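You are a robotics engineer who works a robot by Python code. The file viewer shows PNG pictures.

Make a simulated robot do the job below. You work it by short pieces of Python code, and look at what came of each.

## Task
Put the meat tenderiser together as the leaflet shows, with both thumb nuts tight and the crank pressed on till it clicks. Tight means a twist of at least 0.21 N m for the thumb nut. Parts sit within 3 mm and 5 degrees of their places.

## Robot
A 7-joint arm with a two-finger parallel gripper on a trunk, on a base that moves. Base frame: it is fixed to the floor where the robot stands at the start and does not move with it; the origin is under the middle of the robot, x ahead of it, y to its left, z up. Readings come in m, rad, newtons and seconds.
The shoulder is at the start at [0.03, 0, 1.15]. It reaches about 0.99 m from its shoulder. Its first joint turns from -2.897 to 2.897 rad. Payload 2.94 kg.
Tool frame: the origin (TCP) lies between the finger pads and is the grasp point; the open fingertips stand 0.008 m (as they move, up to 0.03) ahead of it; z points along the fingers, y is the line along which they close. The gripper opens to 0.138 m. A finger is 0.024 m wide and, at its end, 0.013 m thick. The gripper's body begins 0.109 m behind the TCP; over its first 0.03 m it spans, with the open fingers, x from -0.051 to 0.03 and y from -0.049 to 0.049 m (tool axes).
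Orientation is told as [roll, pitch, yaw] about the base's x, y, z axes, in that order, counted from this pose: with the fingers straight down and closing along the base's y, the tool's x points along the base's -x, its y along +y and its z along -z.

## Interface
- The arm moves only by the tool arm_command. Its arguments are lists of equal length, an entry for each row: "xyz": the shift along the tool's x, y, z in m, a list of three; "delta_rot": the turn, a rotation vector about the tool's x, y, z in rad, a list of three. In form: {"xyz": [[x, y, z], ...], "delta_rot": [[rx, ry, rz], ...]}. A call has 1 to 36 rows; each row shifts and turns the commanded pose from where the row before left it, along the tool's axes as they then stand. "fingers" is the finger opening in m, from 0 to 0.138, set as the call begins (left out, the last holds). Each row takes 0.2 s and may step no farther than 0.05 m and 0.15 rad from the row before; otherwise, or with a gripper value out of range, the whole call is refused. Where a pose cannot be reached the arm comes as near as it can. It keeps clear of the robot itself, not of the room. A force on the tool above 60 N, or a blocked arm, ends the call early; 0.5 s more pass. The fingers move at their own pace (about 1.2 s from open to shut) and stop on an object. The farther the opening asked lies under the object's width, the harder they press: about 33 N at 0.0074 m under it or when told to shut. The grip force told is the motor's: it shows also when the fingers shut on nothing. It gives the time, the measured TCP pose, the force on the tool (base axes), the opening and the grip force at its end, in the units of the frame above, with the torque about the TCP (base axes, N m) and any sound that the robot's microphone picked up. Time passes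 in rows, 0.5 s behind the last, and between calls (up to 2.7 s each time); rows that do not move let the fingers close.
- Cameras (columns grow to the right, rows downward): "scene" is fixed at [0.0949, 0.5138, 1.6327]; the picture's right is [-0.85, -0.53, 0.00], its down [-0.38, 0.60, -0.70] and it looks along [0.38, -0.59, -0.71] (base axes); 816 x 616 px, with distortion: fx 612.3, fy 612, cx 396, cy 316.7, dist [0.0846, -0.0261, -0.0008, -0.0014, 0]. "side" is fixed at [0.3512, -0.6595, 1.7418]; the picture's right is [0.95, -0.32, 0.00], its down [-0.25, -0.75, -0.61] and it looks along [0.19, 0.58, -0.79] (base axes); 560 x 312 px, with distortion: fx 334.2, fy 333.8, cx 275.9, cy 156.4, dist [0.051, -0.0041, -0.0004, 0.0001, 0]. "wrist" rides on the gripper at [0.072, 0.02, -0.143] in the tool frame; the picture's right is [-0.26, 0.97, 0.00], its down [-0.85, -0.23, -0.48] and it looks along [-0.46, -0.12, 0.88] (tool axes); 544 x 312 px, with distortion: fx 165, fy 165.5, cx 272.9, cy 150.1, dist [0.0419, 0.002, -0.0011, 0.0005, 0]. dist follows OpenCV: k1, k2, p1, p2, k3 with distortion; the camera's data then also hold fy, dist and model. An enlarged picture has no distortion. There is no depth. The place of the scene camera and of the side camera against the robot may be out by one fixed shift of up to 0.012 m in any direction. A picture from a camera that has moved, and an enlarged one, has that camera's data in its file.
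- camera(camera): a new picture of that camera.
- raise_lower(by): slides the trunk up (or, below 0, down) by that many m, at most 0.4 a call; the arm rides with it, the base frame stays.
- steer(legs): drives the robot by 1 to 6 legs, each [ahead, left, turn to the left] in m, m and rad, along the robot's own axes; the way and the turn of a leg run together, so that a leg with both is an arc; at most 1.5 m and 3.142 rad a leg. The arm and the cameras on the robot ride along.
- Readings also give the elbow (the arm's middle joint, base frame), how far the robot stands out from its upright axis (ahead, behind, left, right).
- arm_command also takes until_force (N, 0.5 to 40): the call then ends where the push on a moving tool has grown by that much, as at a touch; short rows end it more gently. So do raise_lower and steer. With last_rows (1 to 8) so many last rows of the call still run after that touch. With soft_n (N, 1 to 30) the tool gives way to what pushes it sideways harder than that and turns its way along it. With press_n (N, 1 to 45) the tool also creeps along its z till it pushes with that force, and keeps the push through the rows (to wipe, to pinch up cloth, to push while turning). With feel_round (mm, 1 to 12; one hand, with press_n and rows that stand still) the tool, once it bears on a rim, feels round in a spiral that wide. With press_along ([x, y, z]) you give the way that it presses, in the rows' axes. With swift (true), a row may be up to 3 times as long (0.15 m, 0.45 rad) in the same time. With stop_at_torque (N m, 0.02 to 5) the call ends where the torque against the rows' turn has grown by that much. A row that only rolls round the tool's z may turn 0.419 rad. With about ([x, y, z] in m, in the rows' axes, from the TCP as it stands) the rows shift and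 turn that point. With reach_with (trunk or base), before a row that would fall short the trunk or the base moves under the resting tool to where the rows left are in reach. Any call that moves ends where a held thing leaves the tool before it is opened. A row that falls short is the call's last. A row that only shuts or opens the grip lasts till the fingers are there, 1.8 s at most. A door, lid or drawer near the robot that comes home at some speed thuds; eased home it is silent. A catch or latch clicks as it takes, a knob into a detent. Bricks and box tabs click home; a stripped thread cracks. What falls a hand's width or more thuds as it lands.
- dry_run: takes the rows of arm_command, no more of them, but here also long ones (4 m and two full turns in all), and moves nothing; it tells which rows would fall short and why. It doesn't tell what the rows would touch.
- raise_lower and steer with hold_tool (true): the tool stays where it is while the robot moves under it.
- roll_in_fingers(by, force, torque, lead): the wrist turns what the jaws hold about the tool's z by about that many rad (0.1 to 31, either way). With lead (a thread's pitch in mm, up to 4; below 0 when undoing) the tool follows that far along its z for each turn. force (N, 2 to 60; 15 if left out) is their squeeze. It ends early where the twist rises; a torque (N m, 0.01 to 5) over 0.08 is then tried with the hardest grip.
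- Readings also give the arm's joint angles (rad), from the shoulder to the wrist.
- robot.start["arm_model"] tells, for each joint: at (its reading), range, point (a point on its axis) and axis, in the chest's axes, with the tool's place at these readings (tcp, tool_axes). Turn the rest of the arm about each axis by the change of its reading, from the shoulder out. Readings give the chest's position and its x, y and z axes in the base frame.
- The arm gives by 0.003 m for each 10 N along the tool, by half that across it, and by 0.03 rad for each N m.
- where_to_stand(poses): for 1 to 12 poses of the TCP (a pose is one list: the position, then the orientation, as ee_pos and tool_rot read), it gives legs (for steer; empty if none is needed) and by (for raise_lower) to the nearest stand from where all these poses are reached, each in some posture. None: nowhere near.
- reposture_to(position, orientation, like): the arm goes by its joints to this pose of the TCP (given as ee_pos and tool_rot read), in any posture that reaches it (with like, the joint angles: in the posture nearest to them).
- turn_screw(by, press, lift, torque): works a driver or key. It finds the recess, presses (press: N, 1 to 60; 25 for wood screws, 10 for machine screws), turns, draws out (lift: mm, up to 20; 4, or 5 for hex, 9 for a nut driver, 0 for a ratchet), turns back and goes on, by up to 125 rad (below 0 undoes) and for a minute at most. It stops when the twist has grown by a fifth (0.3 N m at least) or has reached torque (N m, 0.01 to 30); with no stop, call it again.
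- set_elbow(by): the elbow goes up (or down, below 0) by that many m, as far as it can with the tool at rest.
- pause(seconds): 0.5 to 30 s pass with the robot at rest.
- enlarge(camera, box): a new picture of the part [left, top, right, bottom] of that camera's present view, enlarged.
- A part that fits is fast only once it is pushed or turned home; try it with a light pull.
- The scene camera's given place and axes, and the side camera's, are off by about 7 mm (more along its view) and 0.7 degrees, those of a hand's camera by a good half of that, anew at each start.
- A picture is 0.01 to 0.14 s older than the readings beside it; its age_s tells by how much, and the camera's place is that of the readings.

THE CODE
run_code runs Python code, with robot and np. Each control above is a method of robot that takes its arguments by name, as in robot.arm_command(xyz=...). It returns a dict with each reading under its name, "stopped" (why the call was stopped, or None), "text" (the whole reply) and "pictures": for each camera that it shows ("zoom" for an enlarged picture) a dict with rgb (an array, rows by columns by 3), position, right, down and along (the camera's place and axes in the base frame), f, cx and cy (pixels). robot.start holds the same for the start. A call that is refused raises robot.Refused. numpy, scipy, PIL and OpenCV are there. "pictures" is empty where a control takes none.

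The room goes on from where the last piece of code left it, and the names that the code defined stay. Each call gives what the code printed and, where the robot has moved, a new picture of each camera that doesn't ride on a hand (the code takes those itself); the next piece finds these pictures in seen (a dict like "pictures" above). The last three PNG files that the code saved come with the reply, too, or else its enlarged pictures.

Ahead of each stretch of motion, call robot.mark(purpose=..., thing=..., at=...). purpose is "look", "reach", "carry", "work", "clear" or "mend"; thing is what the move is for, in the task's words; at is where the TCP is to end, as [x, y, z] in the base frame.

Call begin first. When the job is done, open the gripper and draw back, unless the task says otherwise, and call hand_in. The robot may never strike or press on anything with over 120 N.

Request:
begin()

```text
The code runs in /workdir/runs/start0.
t: 0.0
ee_pos: [0.2347, -0.2507, 1.1363]
tool_rot: [0.009, 0.047, -0.002]
wrist_force: [-0.7, 0.4, -0.1]
wrist_torque: [0.01, 0.02, -0.02]
grip_width: 0.138
finger_force: 0.0
joint angles: [-0.216, -0.192, -0.965, 2.07, -0.194, 1.227, -0.665]
elbow: [-0.0138, -0.0365, 1.5081]
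trunk travel left (down, up): [-0.37, 0.083]
robot x, y, heading: [-0.0031, -0.0048, -0.005]
stands out: [0.298, 0.283, 0.283, 0.345]
chest position: [-0.0002, -0.0002, 1.1497]
chest axes: [[1.0, 0.0, 0.0], [0.0, 1.0, 0.0], [0.0, 0.0, 1.0]]
at 0 s; pictures: scene, side
```

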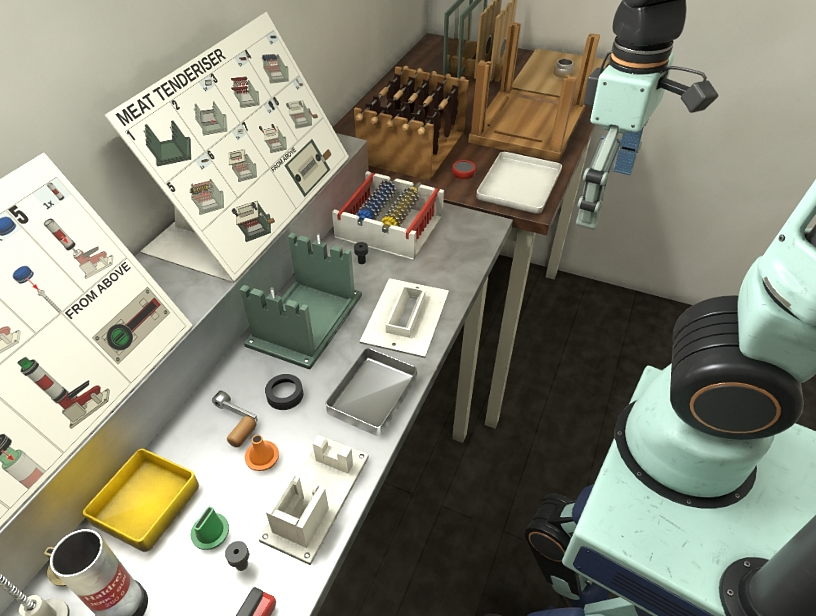

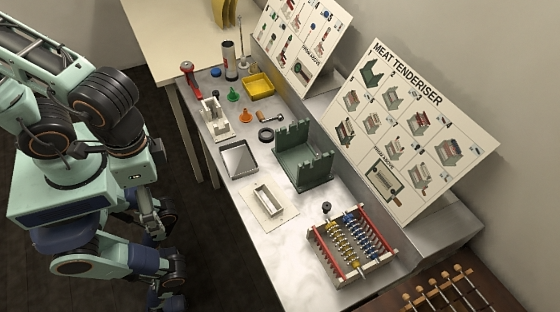

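```python
from PIL import Image
import cv2, json
def sv(p,name): Image.fromarray(np.asarray(p['rgb']).astype('uint8')).save(name)
def zoom(cam,box,name=None):
    r=robot.enlarge(camera=cam,box=box); p=r['pictures']['zoom']
    if name: sv(p,name)
    return p
p=zoom('scene',[100,0,360,290],'a.png'); print(p['rgb'].shape, {k:v for k,v in p.items() if k!='rgb'})
p=zoom('side',[320,30,500,230],'b.png')
p=zoom('scene',[220,150,470,450],'c.png')
print(robot.start.keys()); print(robot.start['arm_model'])
```

```text
(612, 816, 3) {'position': array([0.0949, 0.5138, 1.6327]), 'right': array([-0.8455, -0.534 ,  0.    ]), 'down': array([-0.3801,  0.6018, -0.7024]), 'along': array([ 0.3751, -0.5939, -0.7118]), 'f': 1319.2, 'cx': 758.3, 'cy': 668.2, 'age_s': 0.074}
dict_keys(['stopped', 'text', 't', 'ee_pos', 'tool_rot', 'wrist_force', 'wrist_torque', 'grip_width', 'finger_force', 'joint angles', 'elbow', 'trunk travel left (down, up)', 'robot x, y, heading', 'stands out', 'chest position', 'chest axes', 'pictures', 'arm_model'])
{'at': [-0.21677, -0.19216, -0.96552, 2.07048, -0.19338, 1.22766, -0.66584], 'range': [[-2.86234, 2.86234], [-1.46608, 2.05949], [-2.56563, 2.56563], [0.03491, 2.56563], [-2.86234, 2.86234], [-2.00713, 2.00713], [-3.00197, 3.00197]], 'point': [[0.03, 0.0, -0.14], [0.03, 0.0, 0.0], [0.0099, -0.0044, 0.106], [-0.0124, -0.0381, 0.3571], [0.0748, -0.1155, 0.3463], [0.247, -0.2535, 0.2571], [0.2438, -0.2529, 0.1871]], 'axis': [[0.0, 0.0, -1.0], [-0.215, 0.9766, 0.0], [-0.1865, -0.0411, 0.9816], [0.6659, 0.7293, 0.157], [0.7233, -0.5798, -0.3751], [0.6185, 0.7855, -0.0214], [-0.0457, 0.0088, -0.9989]], 'slides': [False, False, False, False, False, False, False], 'tcp': [0.2346, -0.2511, -0.0146], 'tool_axes': [[-0.999, 0.0014, 0.0457], [0.0018, 1.0, 0.0087], [-0.0457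, 0.0088, -0.9989]]}
at 0 s; pictures: a.png, b.png, c.png
```

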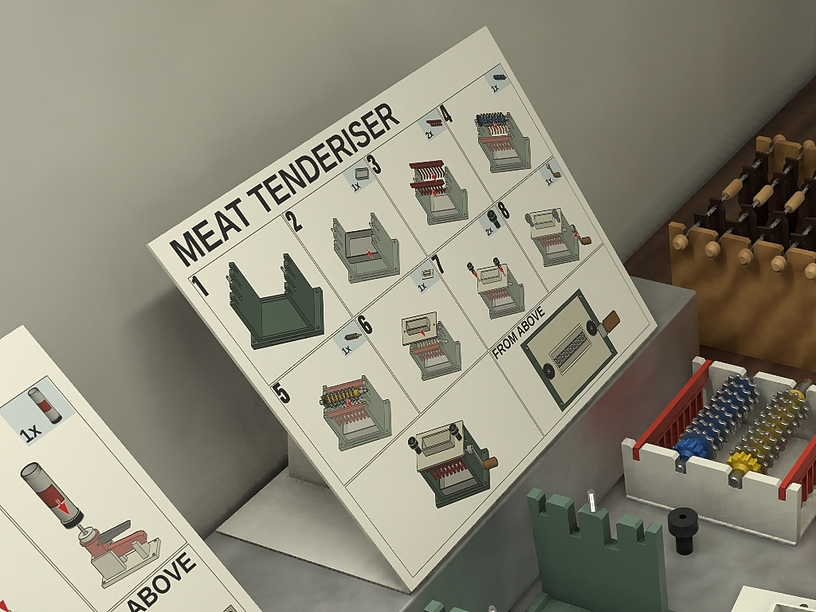

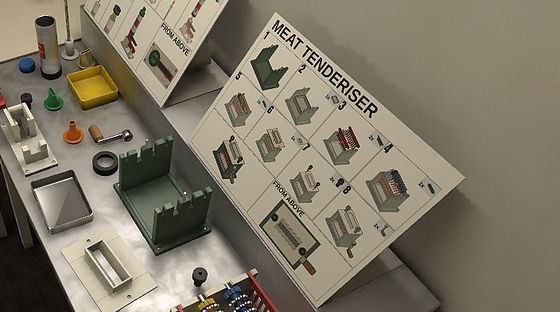

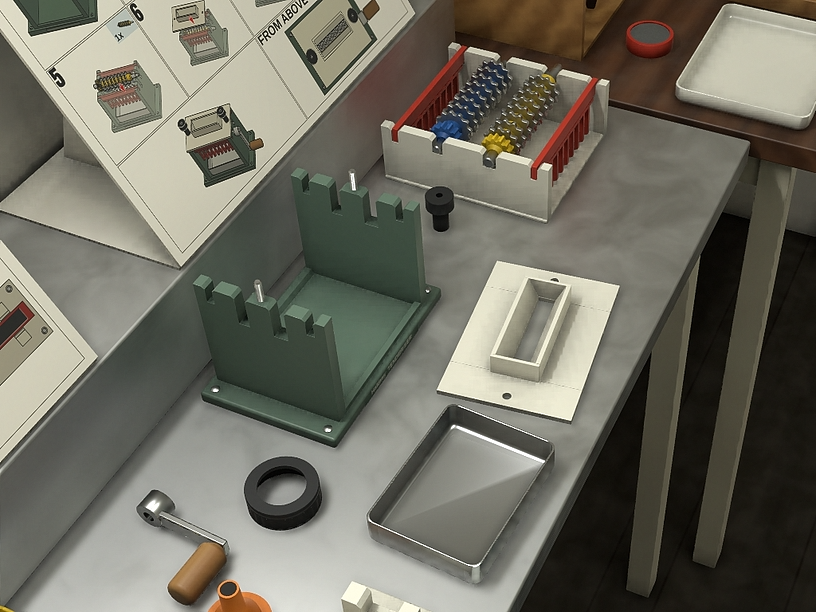

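```python
p=zoom('scene',[130,85,240,175],'a.png')
p=zoom('scene',[210,30,320,120],'b.png')
p=zoom('scene',[160,135,270,225],'c.png')
```

```text
at 0 s; pictures: a.png, b.png, c.png
```

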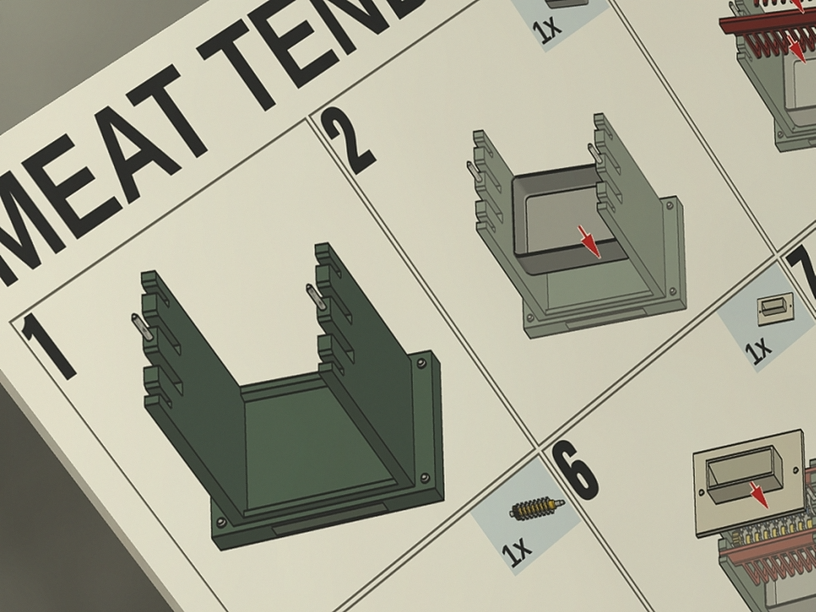

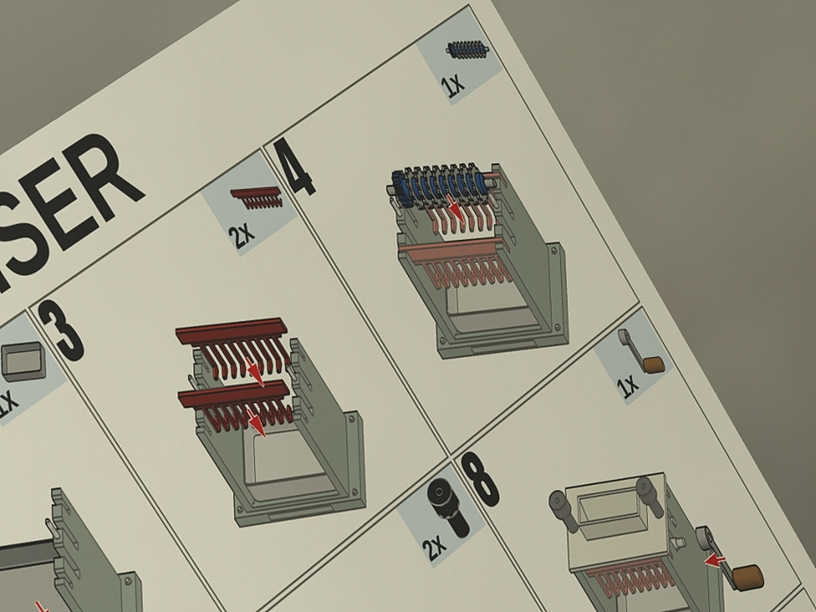

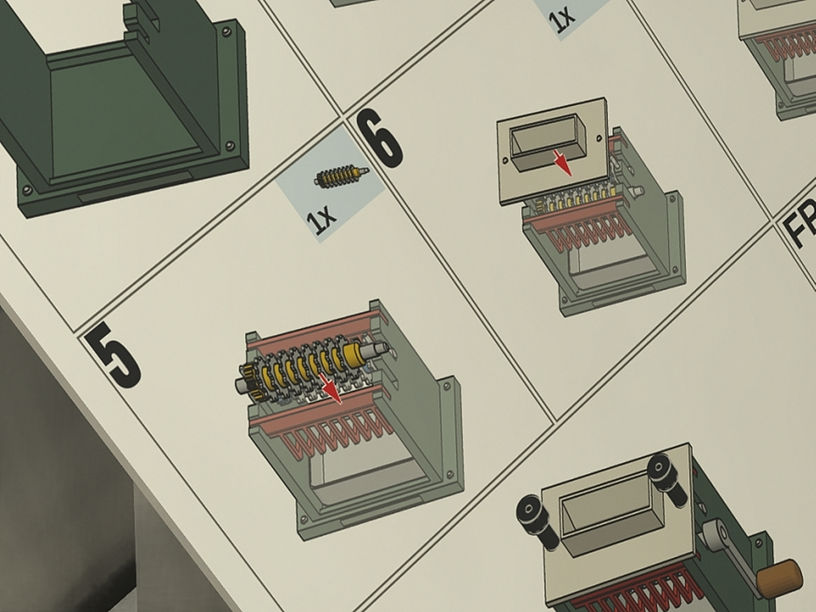

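```python
p=zoom('scene',[240,80,340,160],'a.png')
p=zoom('scene',[265,130,345,200],'b.png')
p=zoom('scene',[215,190,295,250],'c.png')
```

```text
at 0 s; pictures: a.png, b.png, c.png
```

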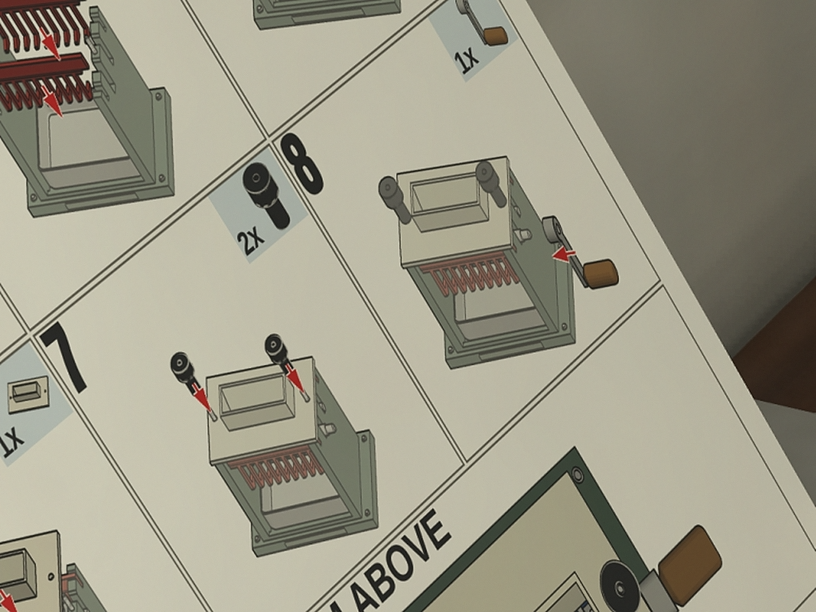

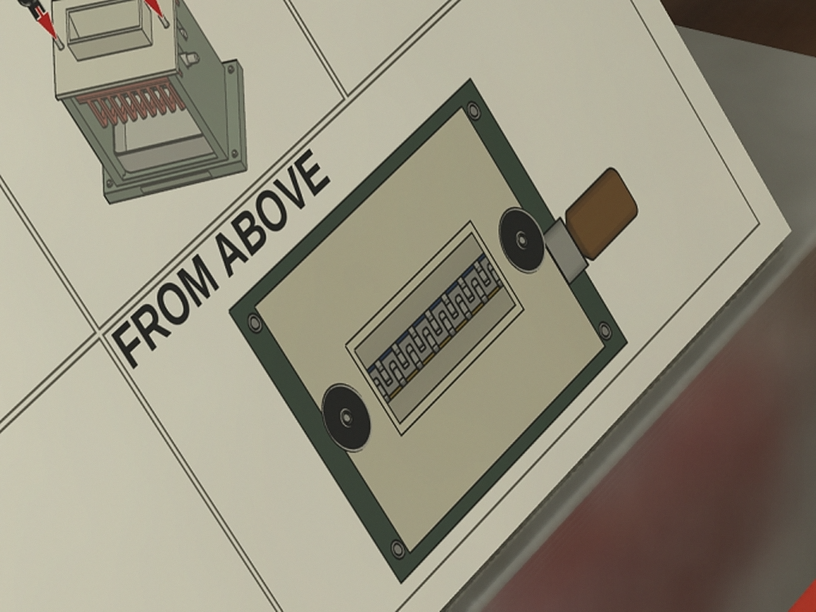

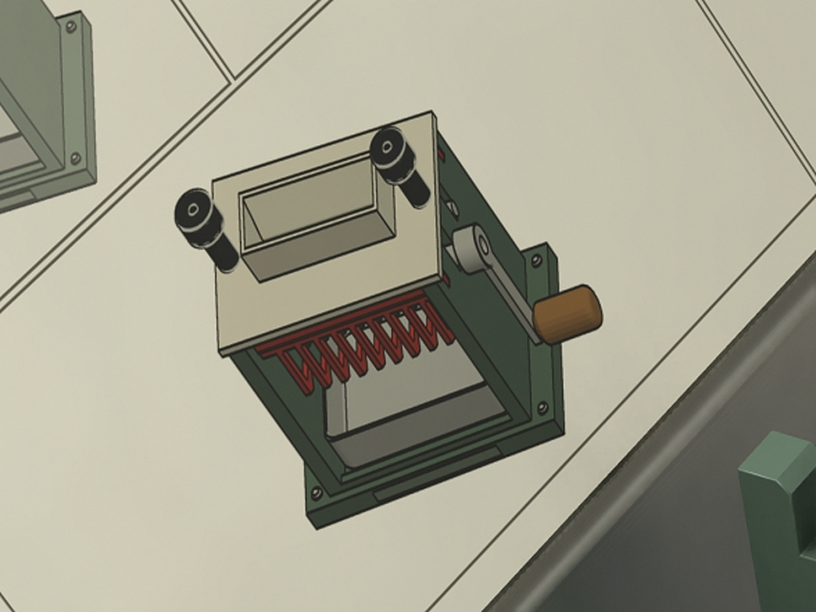

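```python
Z={}
Z['rack']=zoom('scene',[325,165,455,265],'a.png')
Z['frame']=zoom('scene',[220,225,390,370],'b.png')
Z['rack_s']=zoom('side',[290,195,410,295],'c.png')
```

```text
at 0 s; pictures: a.png, b.png, c.png
```

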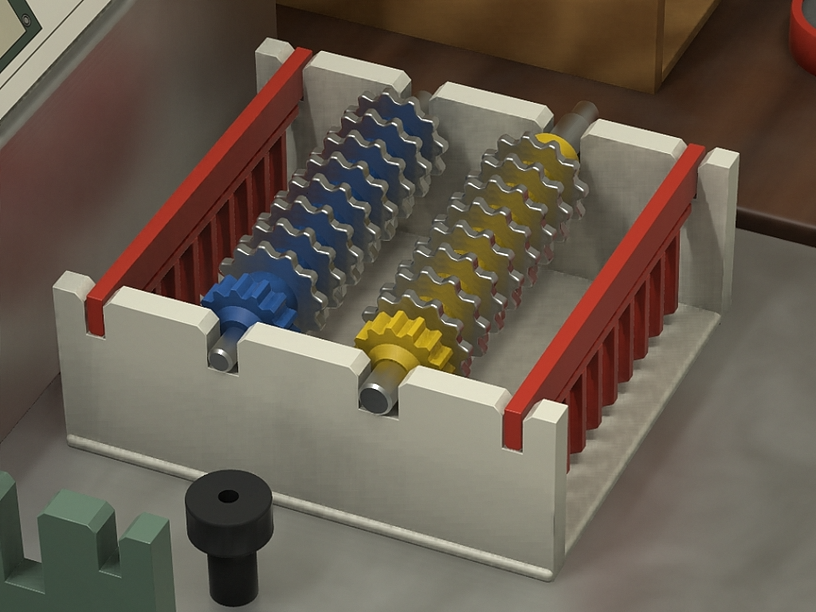

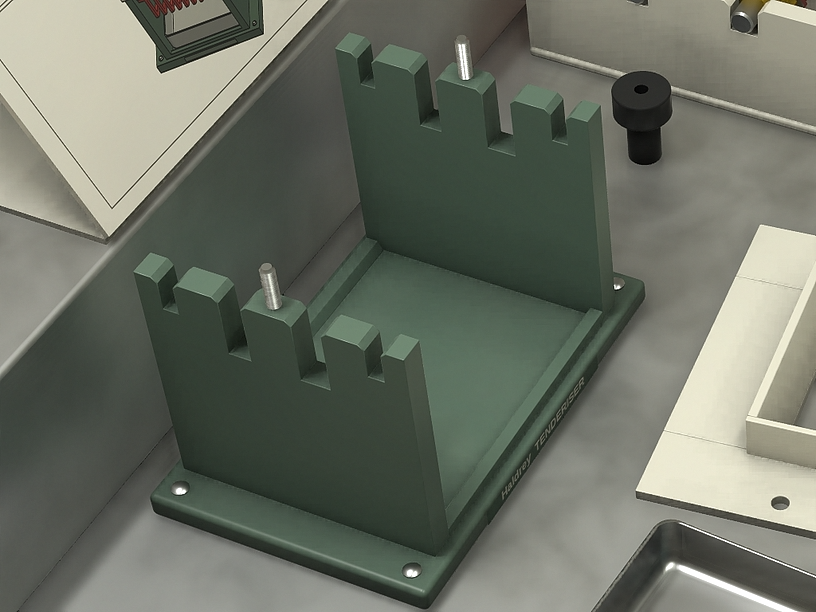

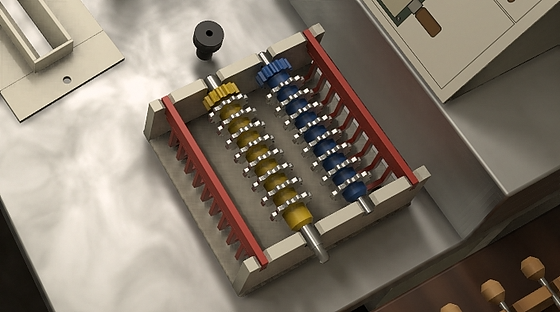

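```python
Z['crank']=zoom('scene',[195,370,315,470],'a.png')
Z['tray']=zoom('scene',[300,270,470,440],'b.png')
Z['nut2']=zoom('scene',[170,480,350,616],'c.png')
```

```text
at 0 s; pictures: a.png, b.png, c.png
```

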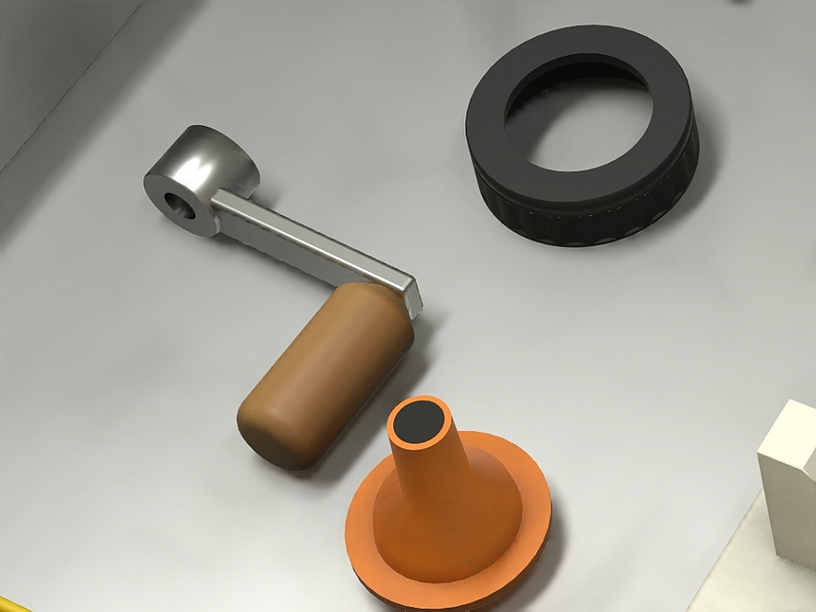

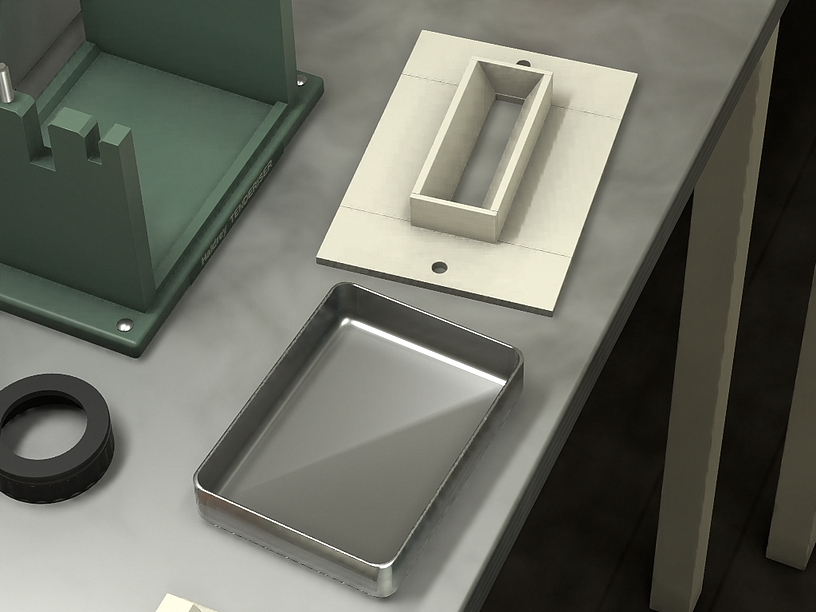

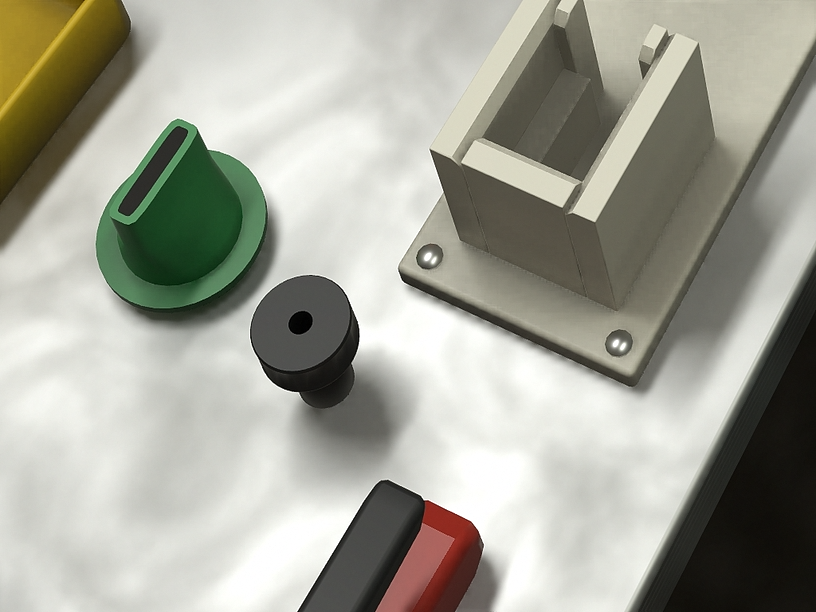

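```python
Z['frame_s']=zoom('side',[255,115,355,195],'a.png')
Z['tray_s']=zoom('side',[200,130,310,235],'b.png')
Z['crank_s']=zoom('side',[200,80,300,140],'c.png')
def up(p,name,k=2):
    im=Image.fromarray(np.asarray(p['rgb']).astype('uint8')); im.resize((im.width*k,im.height*k),Image.BICUBIC).save(name)
up(Z['frame_s'],'a.png');up(Z['tray_s'],'b.png');up(Z['crank_s'],'c.png')
for k,p in Z.items(): print(k,p['rgb'].shape,{a:b for a,b in p.items() if a in('f','cx','cy')})
print({k:v for k,v in Z['frame_s'].items() if k!='rgb'})
w=robot.camera(camera='wrist')['pictures']['wrist']; print({k:v for k,v in w.items() if k!='rgb'})
```

```text
rack (612, 816, 3) {'f': 3772.9, 'cx': 444.6, 'cy': 929.9}
frame (612, 816, 3) {'f': 2587.4, 'cx': 789.4, 'cy': 386.5}
rack_s (312, 560, 3) {'f': 1049.0, 'cx': 49.4, 'cy': -120.4}
crank (612, 816, 3) {'f': 3763.6, 'cx': 1266.4, 'cy': -324.8}
tray (612, 816, 3) {'f': 2208.7, 'cx': 447.3, 'cy': 168.2}
nut2 (612, 816, 3) {'f': 2806.6, 'cx': 1020.3, 'cy': -737.1}
frame_s (312, 560, 3) {'f': 1301.7, 'cx': 166.9, 'cy': 161.2}
tray_s (312, 560, 3) {'f': 993.3, 'cx': 341.7, 'cy': 78.5}
crank_s (312, 560, 3) {'f': 1739.7, 'cx': 414.2, 'cy': 396.7}
{'position': array([ 0.3512, -0.6595,  1.7418]), 'right': array([ 0.9475, -0.3196,  0.    ]), 'down': array([-0.2535, -0.7515, -0.6091]), 'along': array([ 0.1947,  0.5772, -0.7931]), 'f': 1301.7, 'cx': 166.9, 'cy': 161.2, 'age_s': 0.033}
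{'position': array([ 0.1693, -0.2327,  1.2813]), 'right': array([ 0.263 ,  0.9648, -0.0031]), 'down': array([ 0.8689, -0.2354,  0.4355]), 'along': array([ 0.4194, -0.1172, -0.9002]), 'f': 165.0, 'cx': 272.9, 'cy': 150.1, 'fy': 165.5, 'dist': array([ 0.0419,  0.002 , -0.0011,  0.0005,  0.    ]), 'model': 'radial', 'age_s': 0.033}
at 0 s; pictures: a.png, b.png, c.png
```

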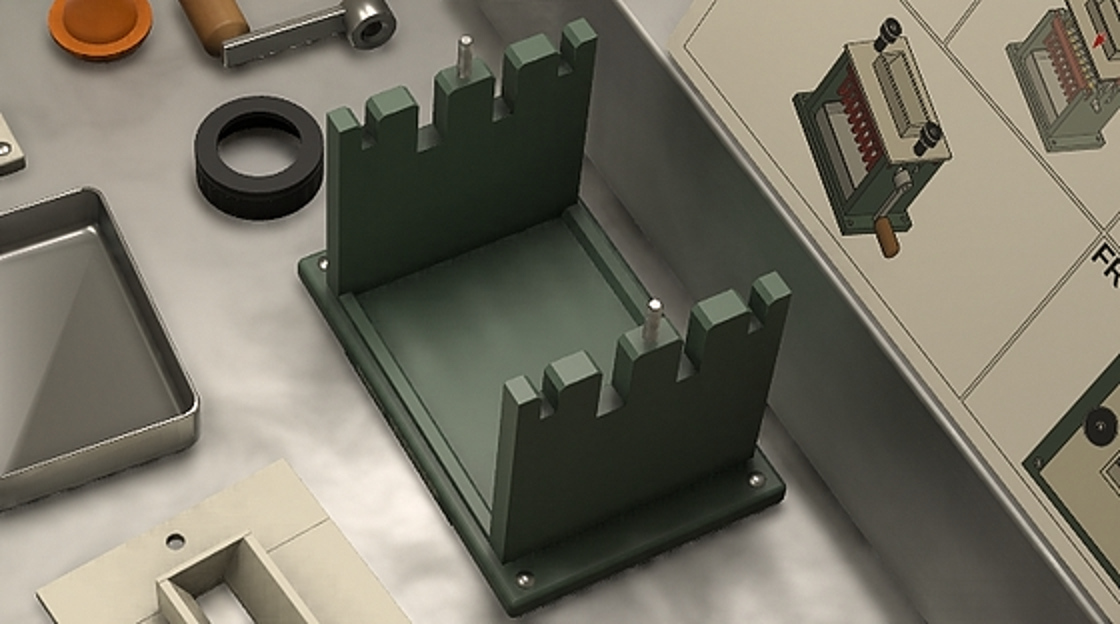

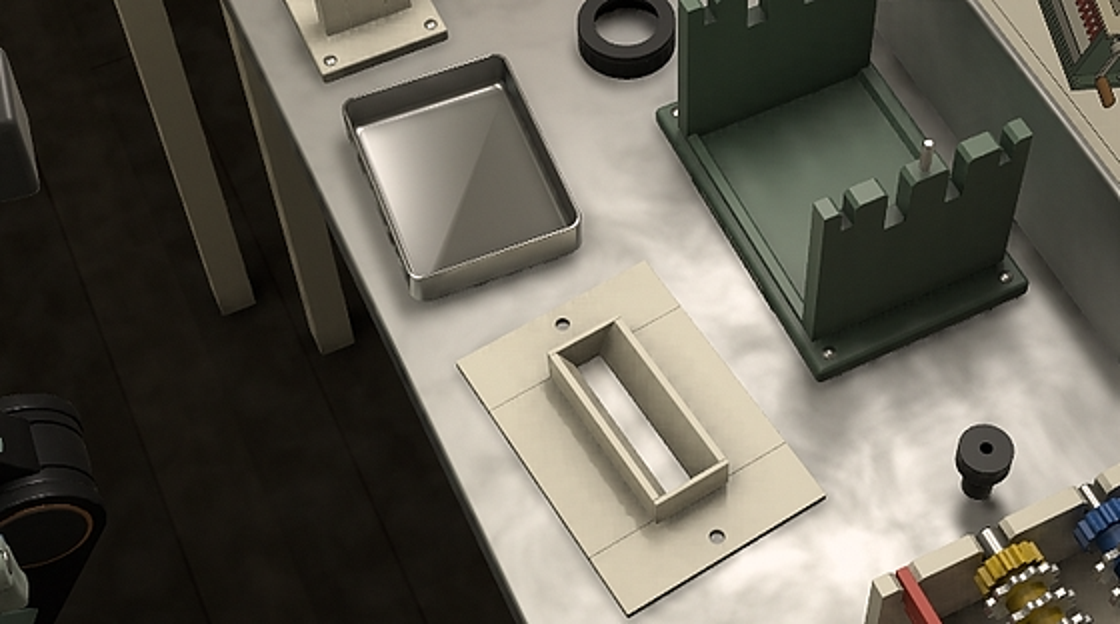

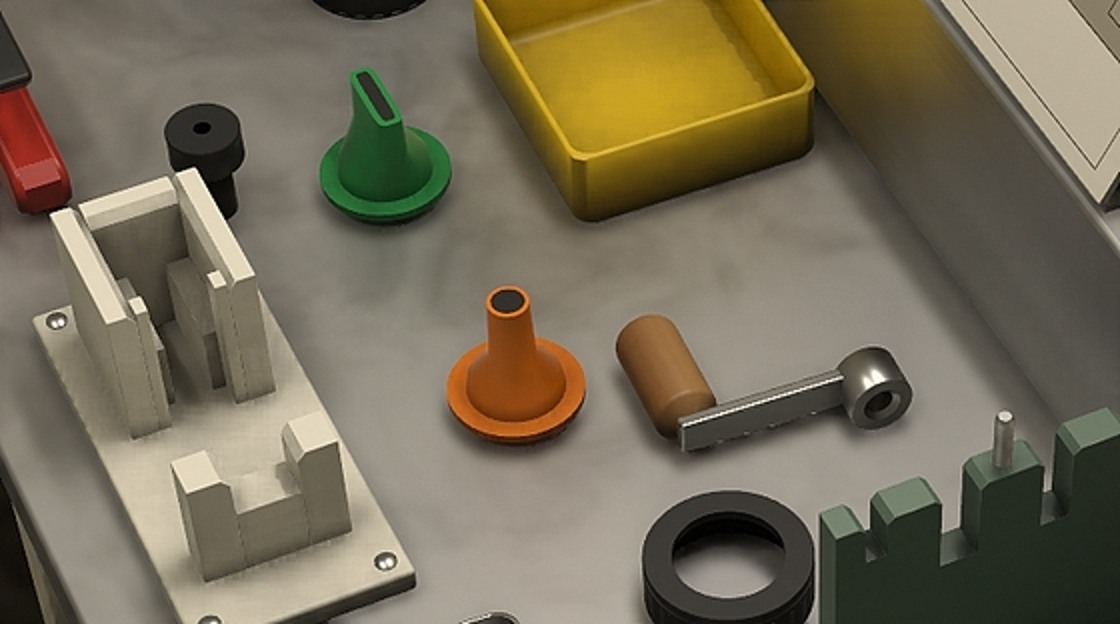

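```python
from scipy.spatial.transform import Rotation as Rot
from scipy.optimize import least_squares
np.set_printoptions(precision=4,suppress=True,linewidth=150)
def ray(p,uv):
    u,v=uv
    x=(u-p['cx'])/p['f']; y=(v-p['cy'])/p.get('fy',p['f'])
    if p.get('dist') is not None:
        K=np.array([[p['f'],0,p['cx']],[0,p.get('fy',p['f']),p['cy']],[0,0,1.]])
        x,y=cv2.undistortPoints(np.array([[[u,v]]],float),K,np.array(p['dist'],float))[0,0]
    d=x*np.array(p['right'])+y*np.array(p['down'])+np.array(p['along'])
    return np.array(p['position'],float),d/np.linalg.norm(d)
def proj(p,X):
    X=np.atleast_2d(X)-np.array(p['position'])
    x=X@p['right']/(X@p['along']); y=X@p['down']/(X@p['along'])
    if p.get('dist') is not None:
        k1,k2,p1,p2,k3=p['dist']; r2=x*x+y*y; s=1+k1*r2+k2*r2**2+k3*r2**3
        x,y=x*s+2*p1*x*y+p2*(r2+2*x*x), y*s+p1*(r2+2*y*y)+2*p2*x*y
    return np.c_[p['f']*x+p['cx'],p.get('fy',p['f'])*y+p['cy']]
def tri(*obs):
    A=np.zeros((3,3));b=np.zeros(3);rs=[ray(p,uv) for p,uv in obs]
    for o,d in rs:
        M=np.eye(3)-np.outer(d,d);A+=M;b+=M@o
    X=np.linalg.solve(A,b)
    return X,[float(np.round(1000*np.linalg.norm(np.cross(X-o,d)),1)) for o,d in rs]
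def onz(p,uv,z):
    o,d=ray(p,uv); return o+d*(z-o[2])/d[2]
h=lambda u,v:((u+.5)/2-.5,(v+.5)/2-.5)
pts={
'studL':(('frame',(267,267)),('frame_s',h(465,39))),
'studR':(('frame',(462,39)),('frame_s',h(655,303))),
'scrFL':(('frame',(412,571)),('frame_s',h(325,265))),
'scrFR':(('frame',(617,285)),('frame_s',h(525,580))),
'nut1':(('frame',(641,89)),('tray_s',h(986,448))),
'nut2':(('nut2',(300,322)),('crank_s',h(202,128))),
'covholeL':(('tray',(439,267)),('tray_s',h(563,323))),
'covholeR':(('tray',(523,64)),('tray_s',h(717,536))),
'covBL':(('tray',(316,258)),('tray_s',h(645,260))),
'covFL':(('tray',(553,311)),('tray_s',h(457,364))),
'covFR':(('tray',(637,73)),('tray_s',h(628,613))),
'covBR':(('tray',(422,30)),('tray_s',h(826,496))),
'chBL':(('tray',(411,196)),('tray_s',h(619,317))),
'chFL':(('tray',(496,215)),('tray_s',h(549,354))),
'chFR':(('tray',(553,73)),('tray_s',h(657,507))),
'chBR':(('tray',(474,56)),('tray_s',h(729,465))),
'orange':(('crank',(419,421)),('crank_s',h(508,301))),
'gscr':(('nut2',(619,343)),('crank_s',h(56,321))),
}
for k,o in pts.items(): print(k,*tri(*[(Z[a],b) for a,b in o]))
sv(w,'w.png'); up(w,'w.png')
```

```text
studL [0.6367 0.0182 0.9772] [1.4, 1.4]
studR [ 0.658  -0.1305  0.9767] [2.6, 2.6]
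scrFL [0.5794 0.0253 0.846 ] [1.9, 1.9]
scrFR [ 0.6049 -0.1549  0.8462] [2.7, 2.7]
nut1 [ 0.652  -0.2459  0.874 ] [4.0, 4.0]
nut2 [0.4432 0.336  0.8763] [0.8, 0.8]
covholeL [ 0.4773 -0.0883  0.8408] [2.4, 2.4]
covholeR [ 0.5156 -0.2334  0.841 ] [3.7, 3.7]
covBL [ 0.5318 -0.0624  0.8393] [2.2, 2.2]
covFL [ 0.417  -0.0944  0.8397] [2.5, 2.5]
covFR [ 0.461  -0.2589  0.8418] [3.8, 3.8]
covBR [ 0.5758 -0.2289  0.8393] [4.0, 4.0]
chBL [ 0.5041 -0.1058  0.8595] [2.7, 2.7]
chFL [ 0.4625 -0.1166  0.8602] [2.6, 2.6]
chFR [ 0.4891 -0.218   0.8599] [3.6, 3.6]
chBR [ 0.5304 -0.2073  0.8598] [3.4, 3.4]
orange [0.5245 0.2032 0.8868] [0.0, 0.0]
gscr [0.3746 0.2852 0.8474] [0.1, 0.1]
at 0 s; pictures: w.png
```

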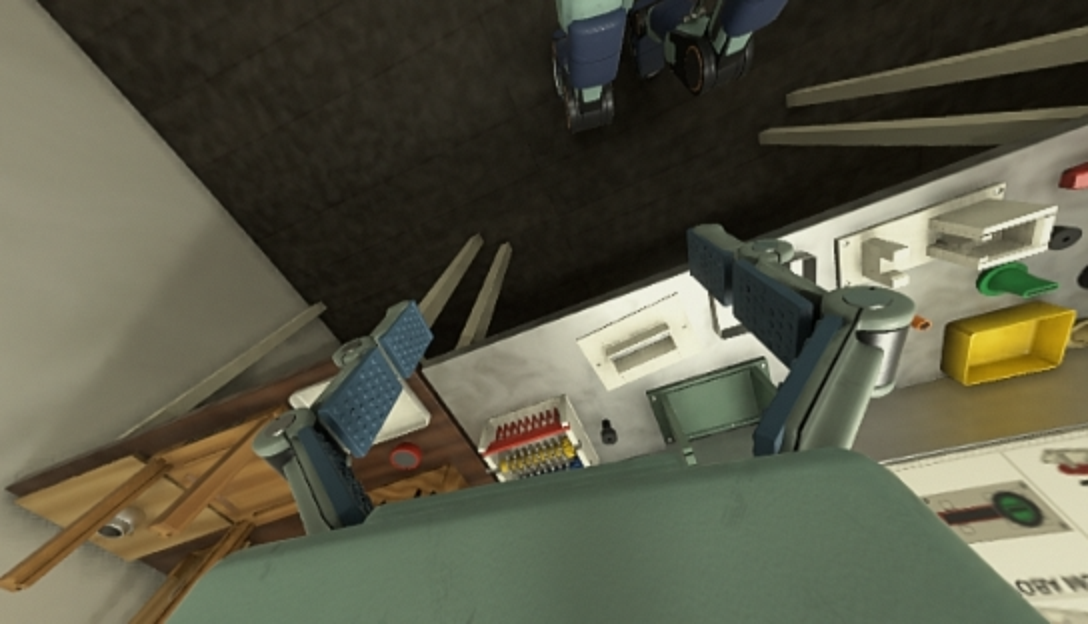

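```python
Z['g0']=zoom('scene',[540,60,720,240],'a.png')
Z['g0_s']=zoom('side',[110,170,190,250]); up(Z['g0_s'],'b.png')
Z['g0t']=zoom('scene',[560,130,660,235],'c.png')
```

```text
at 0 s; pictures: a.png, b.png, c.png
```

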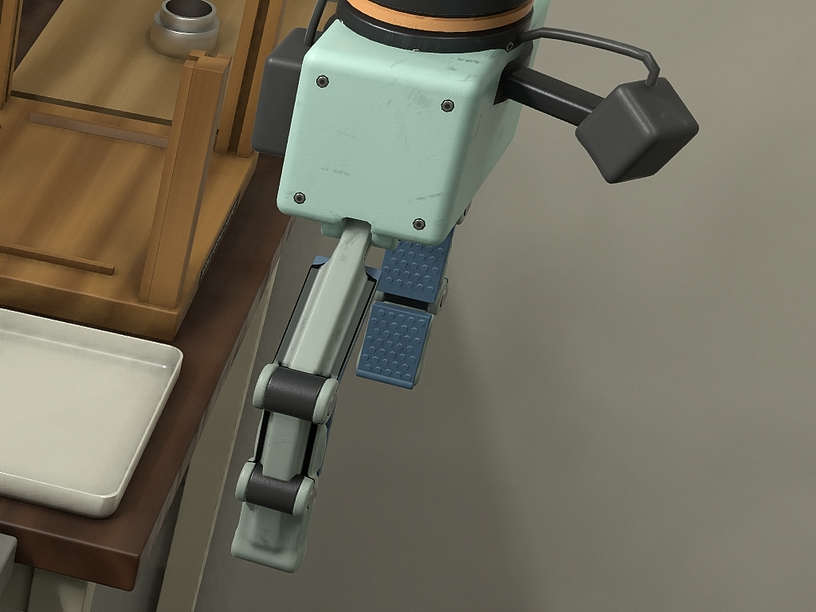

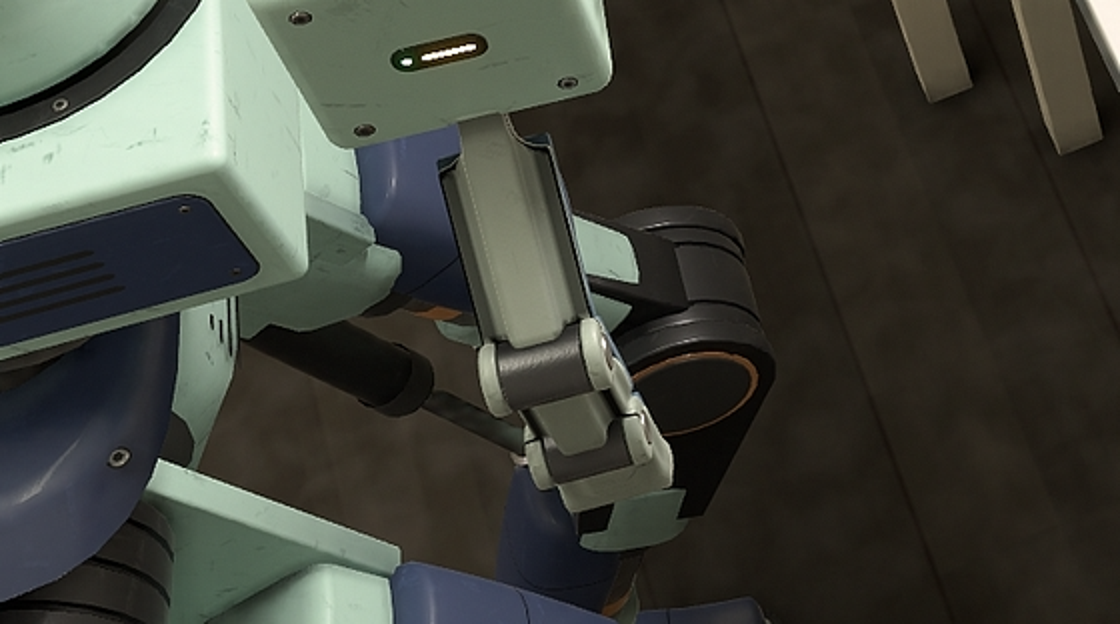

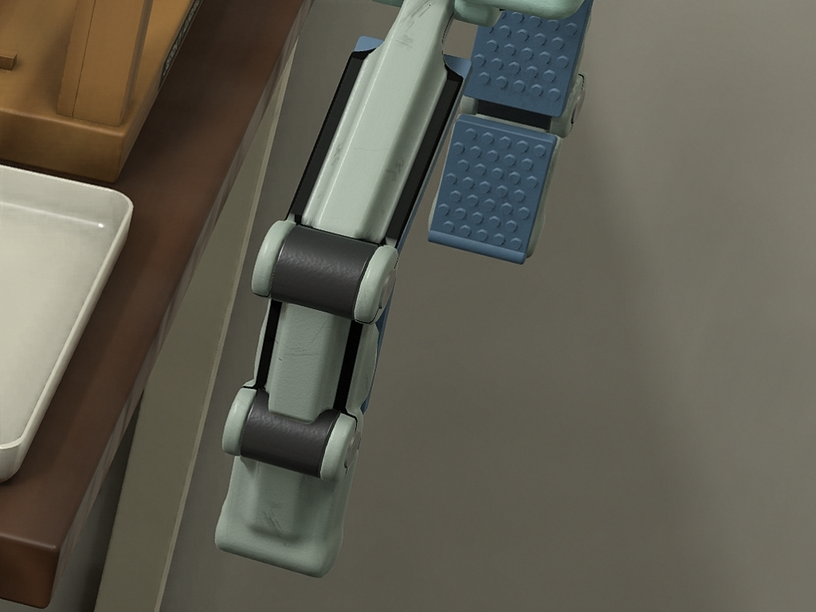

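```python
Z['w0a']=zoom('wrist',[230,135,400,245]); up(Z['w0a'],'a.png')
Z['w0b']=zoom('wrist',[400,80,544,190]); up(Z['w0b'],'b.png')
Z['w0c']=zoom('wrist',[140,100,420,240]); up(Z['w0c'],'c.png')
print({k:v for k,v in Z['w0a'].items() if k!='rgb'})
```

```text
{'position': array([ 0.1693, -0.2327,  1.2813]), 'right': array([ 0.263 ,  0.9648, -0.0031]), 'down': array([ 0.8689, -0.2354,  0.4355]), 'along': array([ 0.4194, -0.1172, -0.9002]), 'f': 477.8, 'cx': 154.5, 'cy': 43.3, 'age_s': 0.033}
at 0 s; pictures: a.png, b.png, c.png
```

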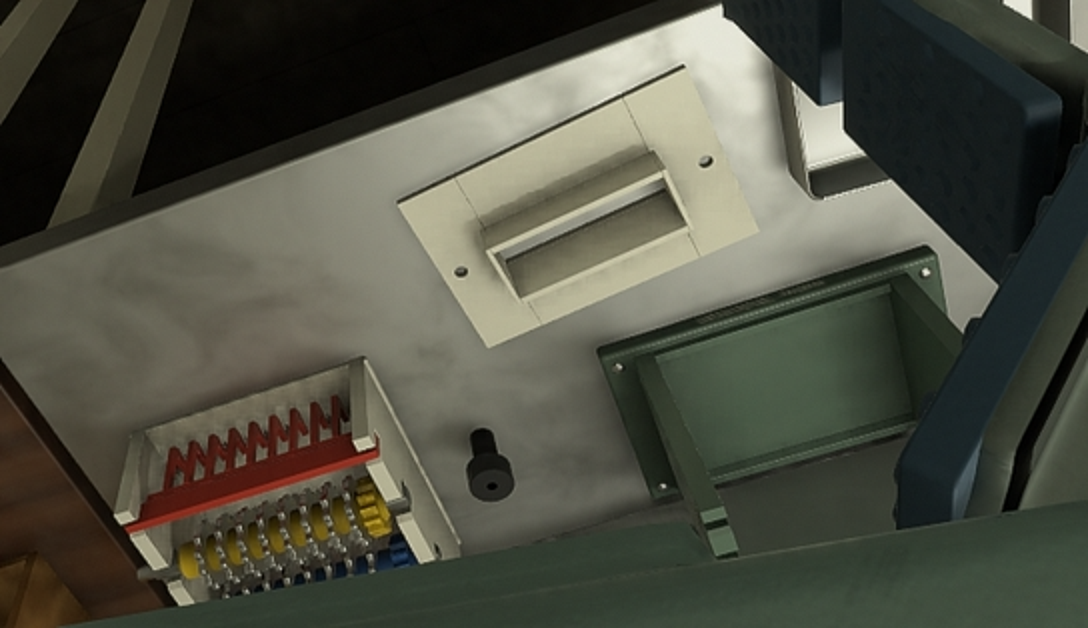

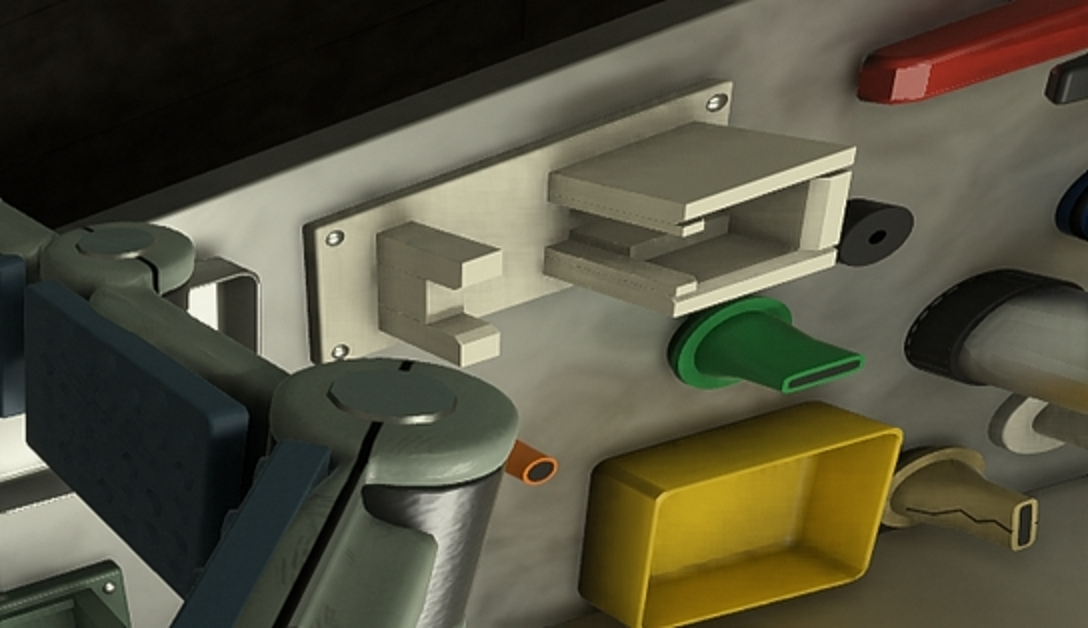

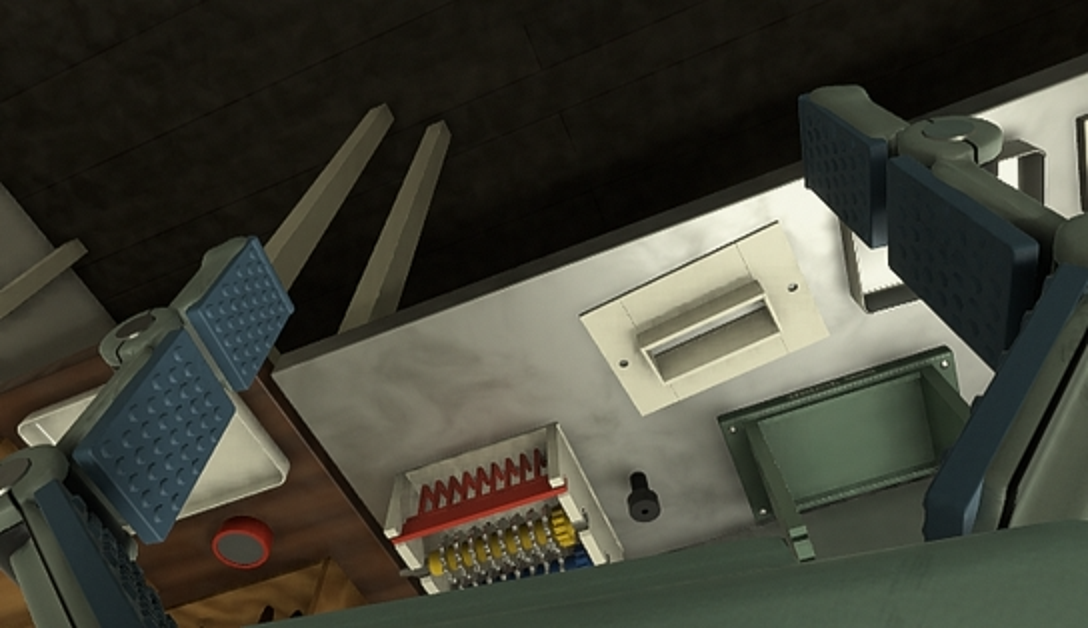

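```python
Z['wpL']=zoom('wrist',[170,145,240,200]); up(Z['wpL'],'a.png')
Z['wpR']=zoom('wrist',[330,105,400,160]); up(Z['wpR'],'b.png')
R0=np.diag([-1.,1,-1])
def Rof(rpy): return Rot.from_euler('xyz',rpy).as_matrix()@R0
def rpyof(R): return Rot.from_matrix(R@R0.T).as_euler('xyz')
st=robot.start; P=np.array(st['ee_pos']); R=Rof(st['tool_rot'])
print(st['ee_pos'],st['tool_rot'])
Rc=np.c_[w['right'],w['down'],w['along']]
print(R.T@(w['position']-P)); print(R.T@Rc)
for sy,k in((-1,'wpL'),(1,'wpR')):
  for sx in (1,-1):
    X=P+R@np.array([sx*.012,sy*.069,.008]); print(k,sx,proj(Z[k],X)*2+.5, proj(Z['g0t'],X),proj(Z['g0_s'],X)*2+.5)
```

```text
[0.2347, -0.2507, 1.1363] [0.009, 0.047, -0.002]
[ 0.0722  0.0191 -0.1416]
[[-0.2609 -0.8479 -0.4615]
 [ 0.9654 -0.2294 -0.1243]
 [-0.0005 -0.4779  0.8784]]
wpL 1 [[540.9942  55.4392]] [[513.2249 303.6058]] [[617.454  496.1605]]
wpL -1 [[653.8296 268.5476]] [[418.6461 279.0182]] [[714.8878 469.9986]]
wpR 1 [[296.2329 117.2562]] [[323.8995 585.7181]] [[560.0308  60.0738]]
wpR -1 [[315.317  379.9195]] [[222.1267 555.3334]] [[647.5537  39.9409]]
at 0 s; pictures: a.png, b.png
```

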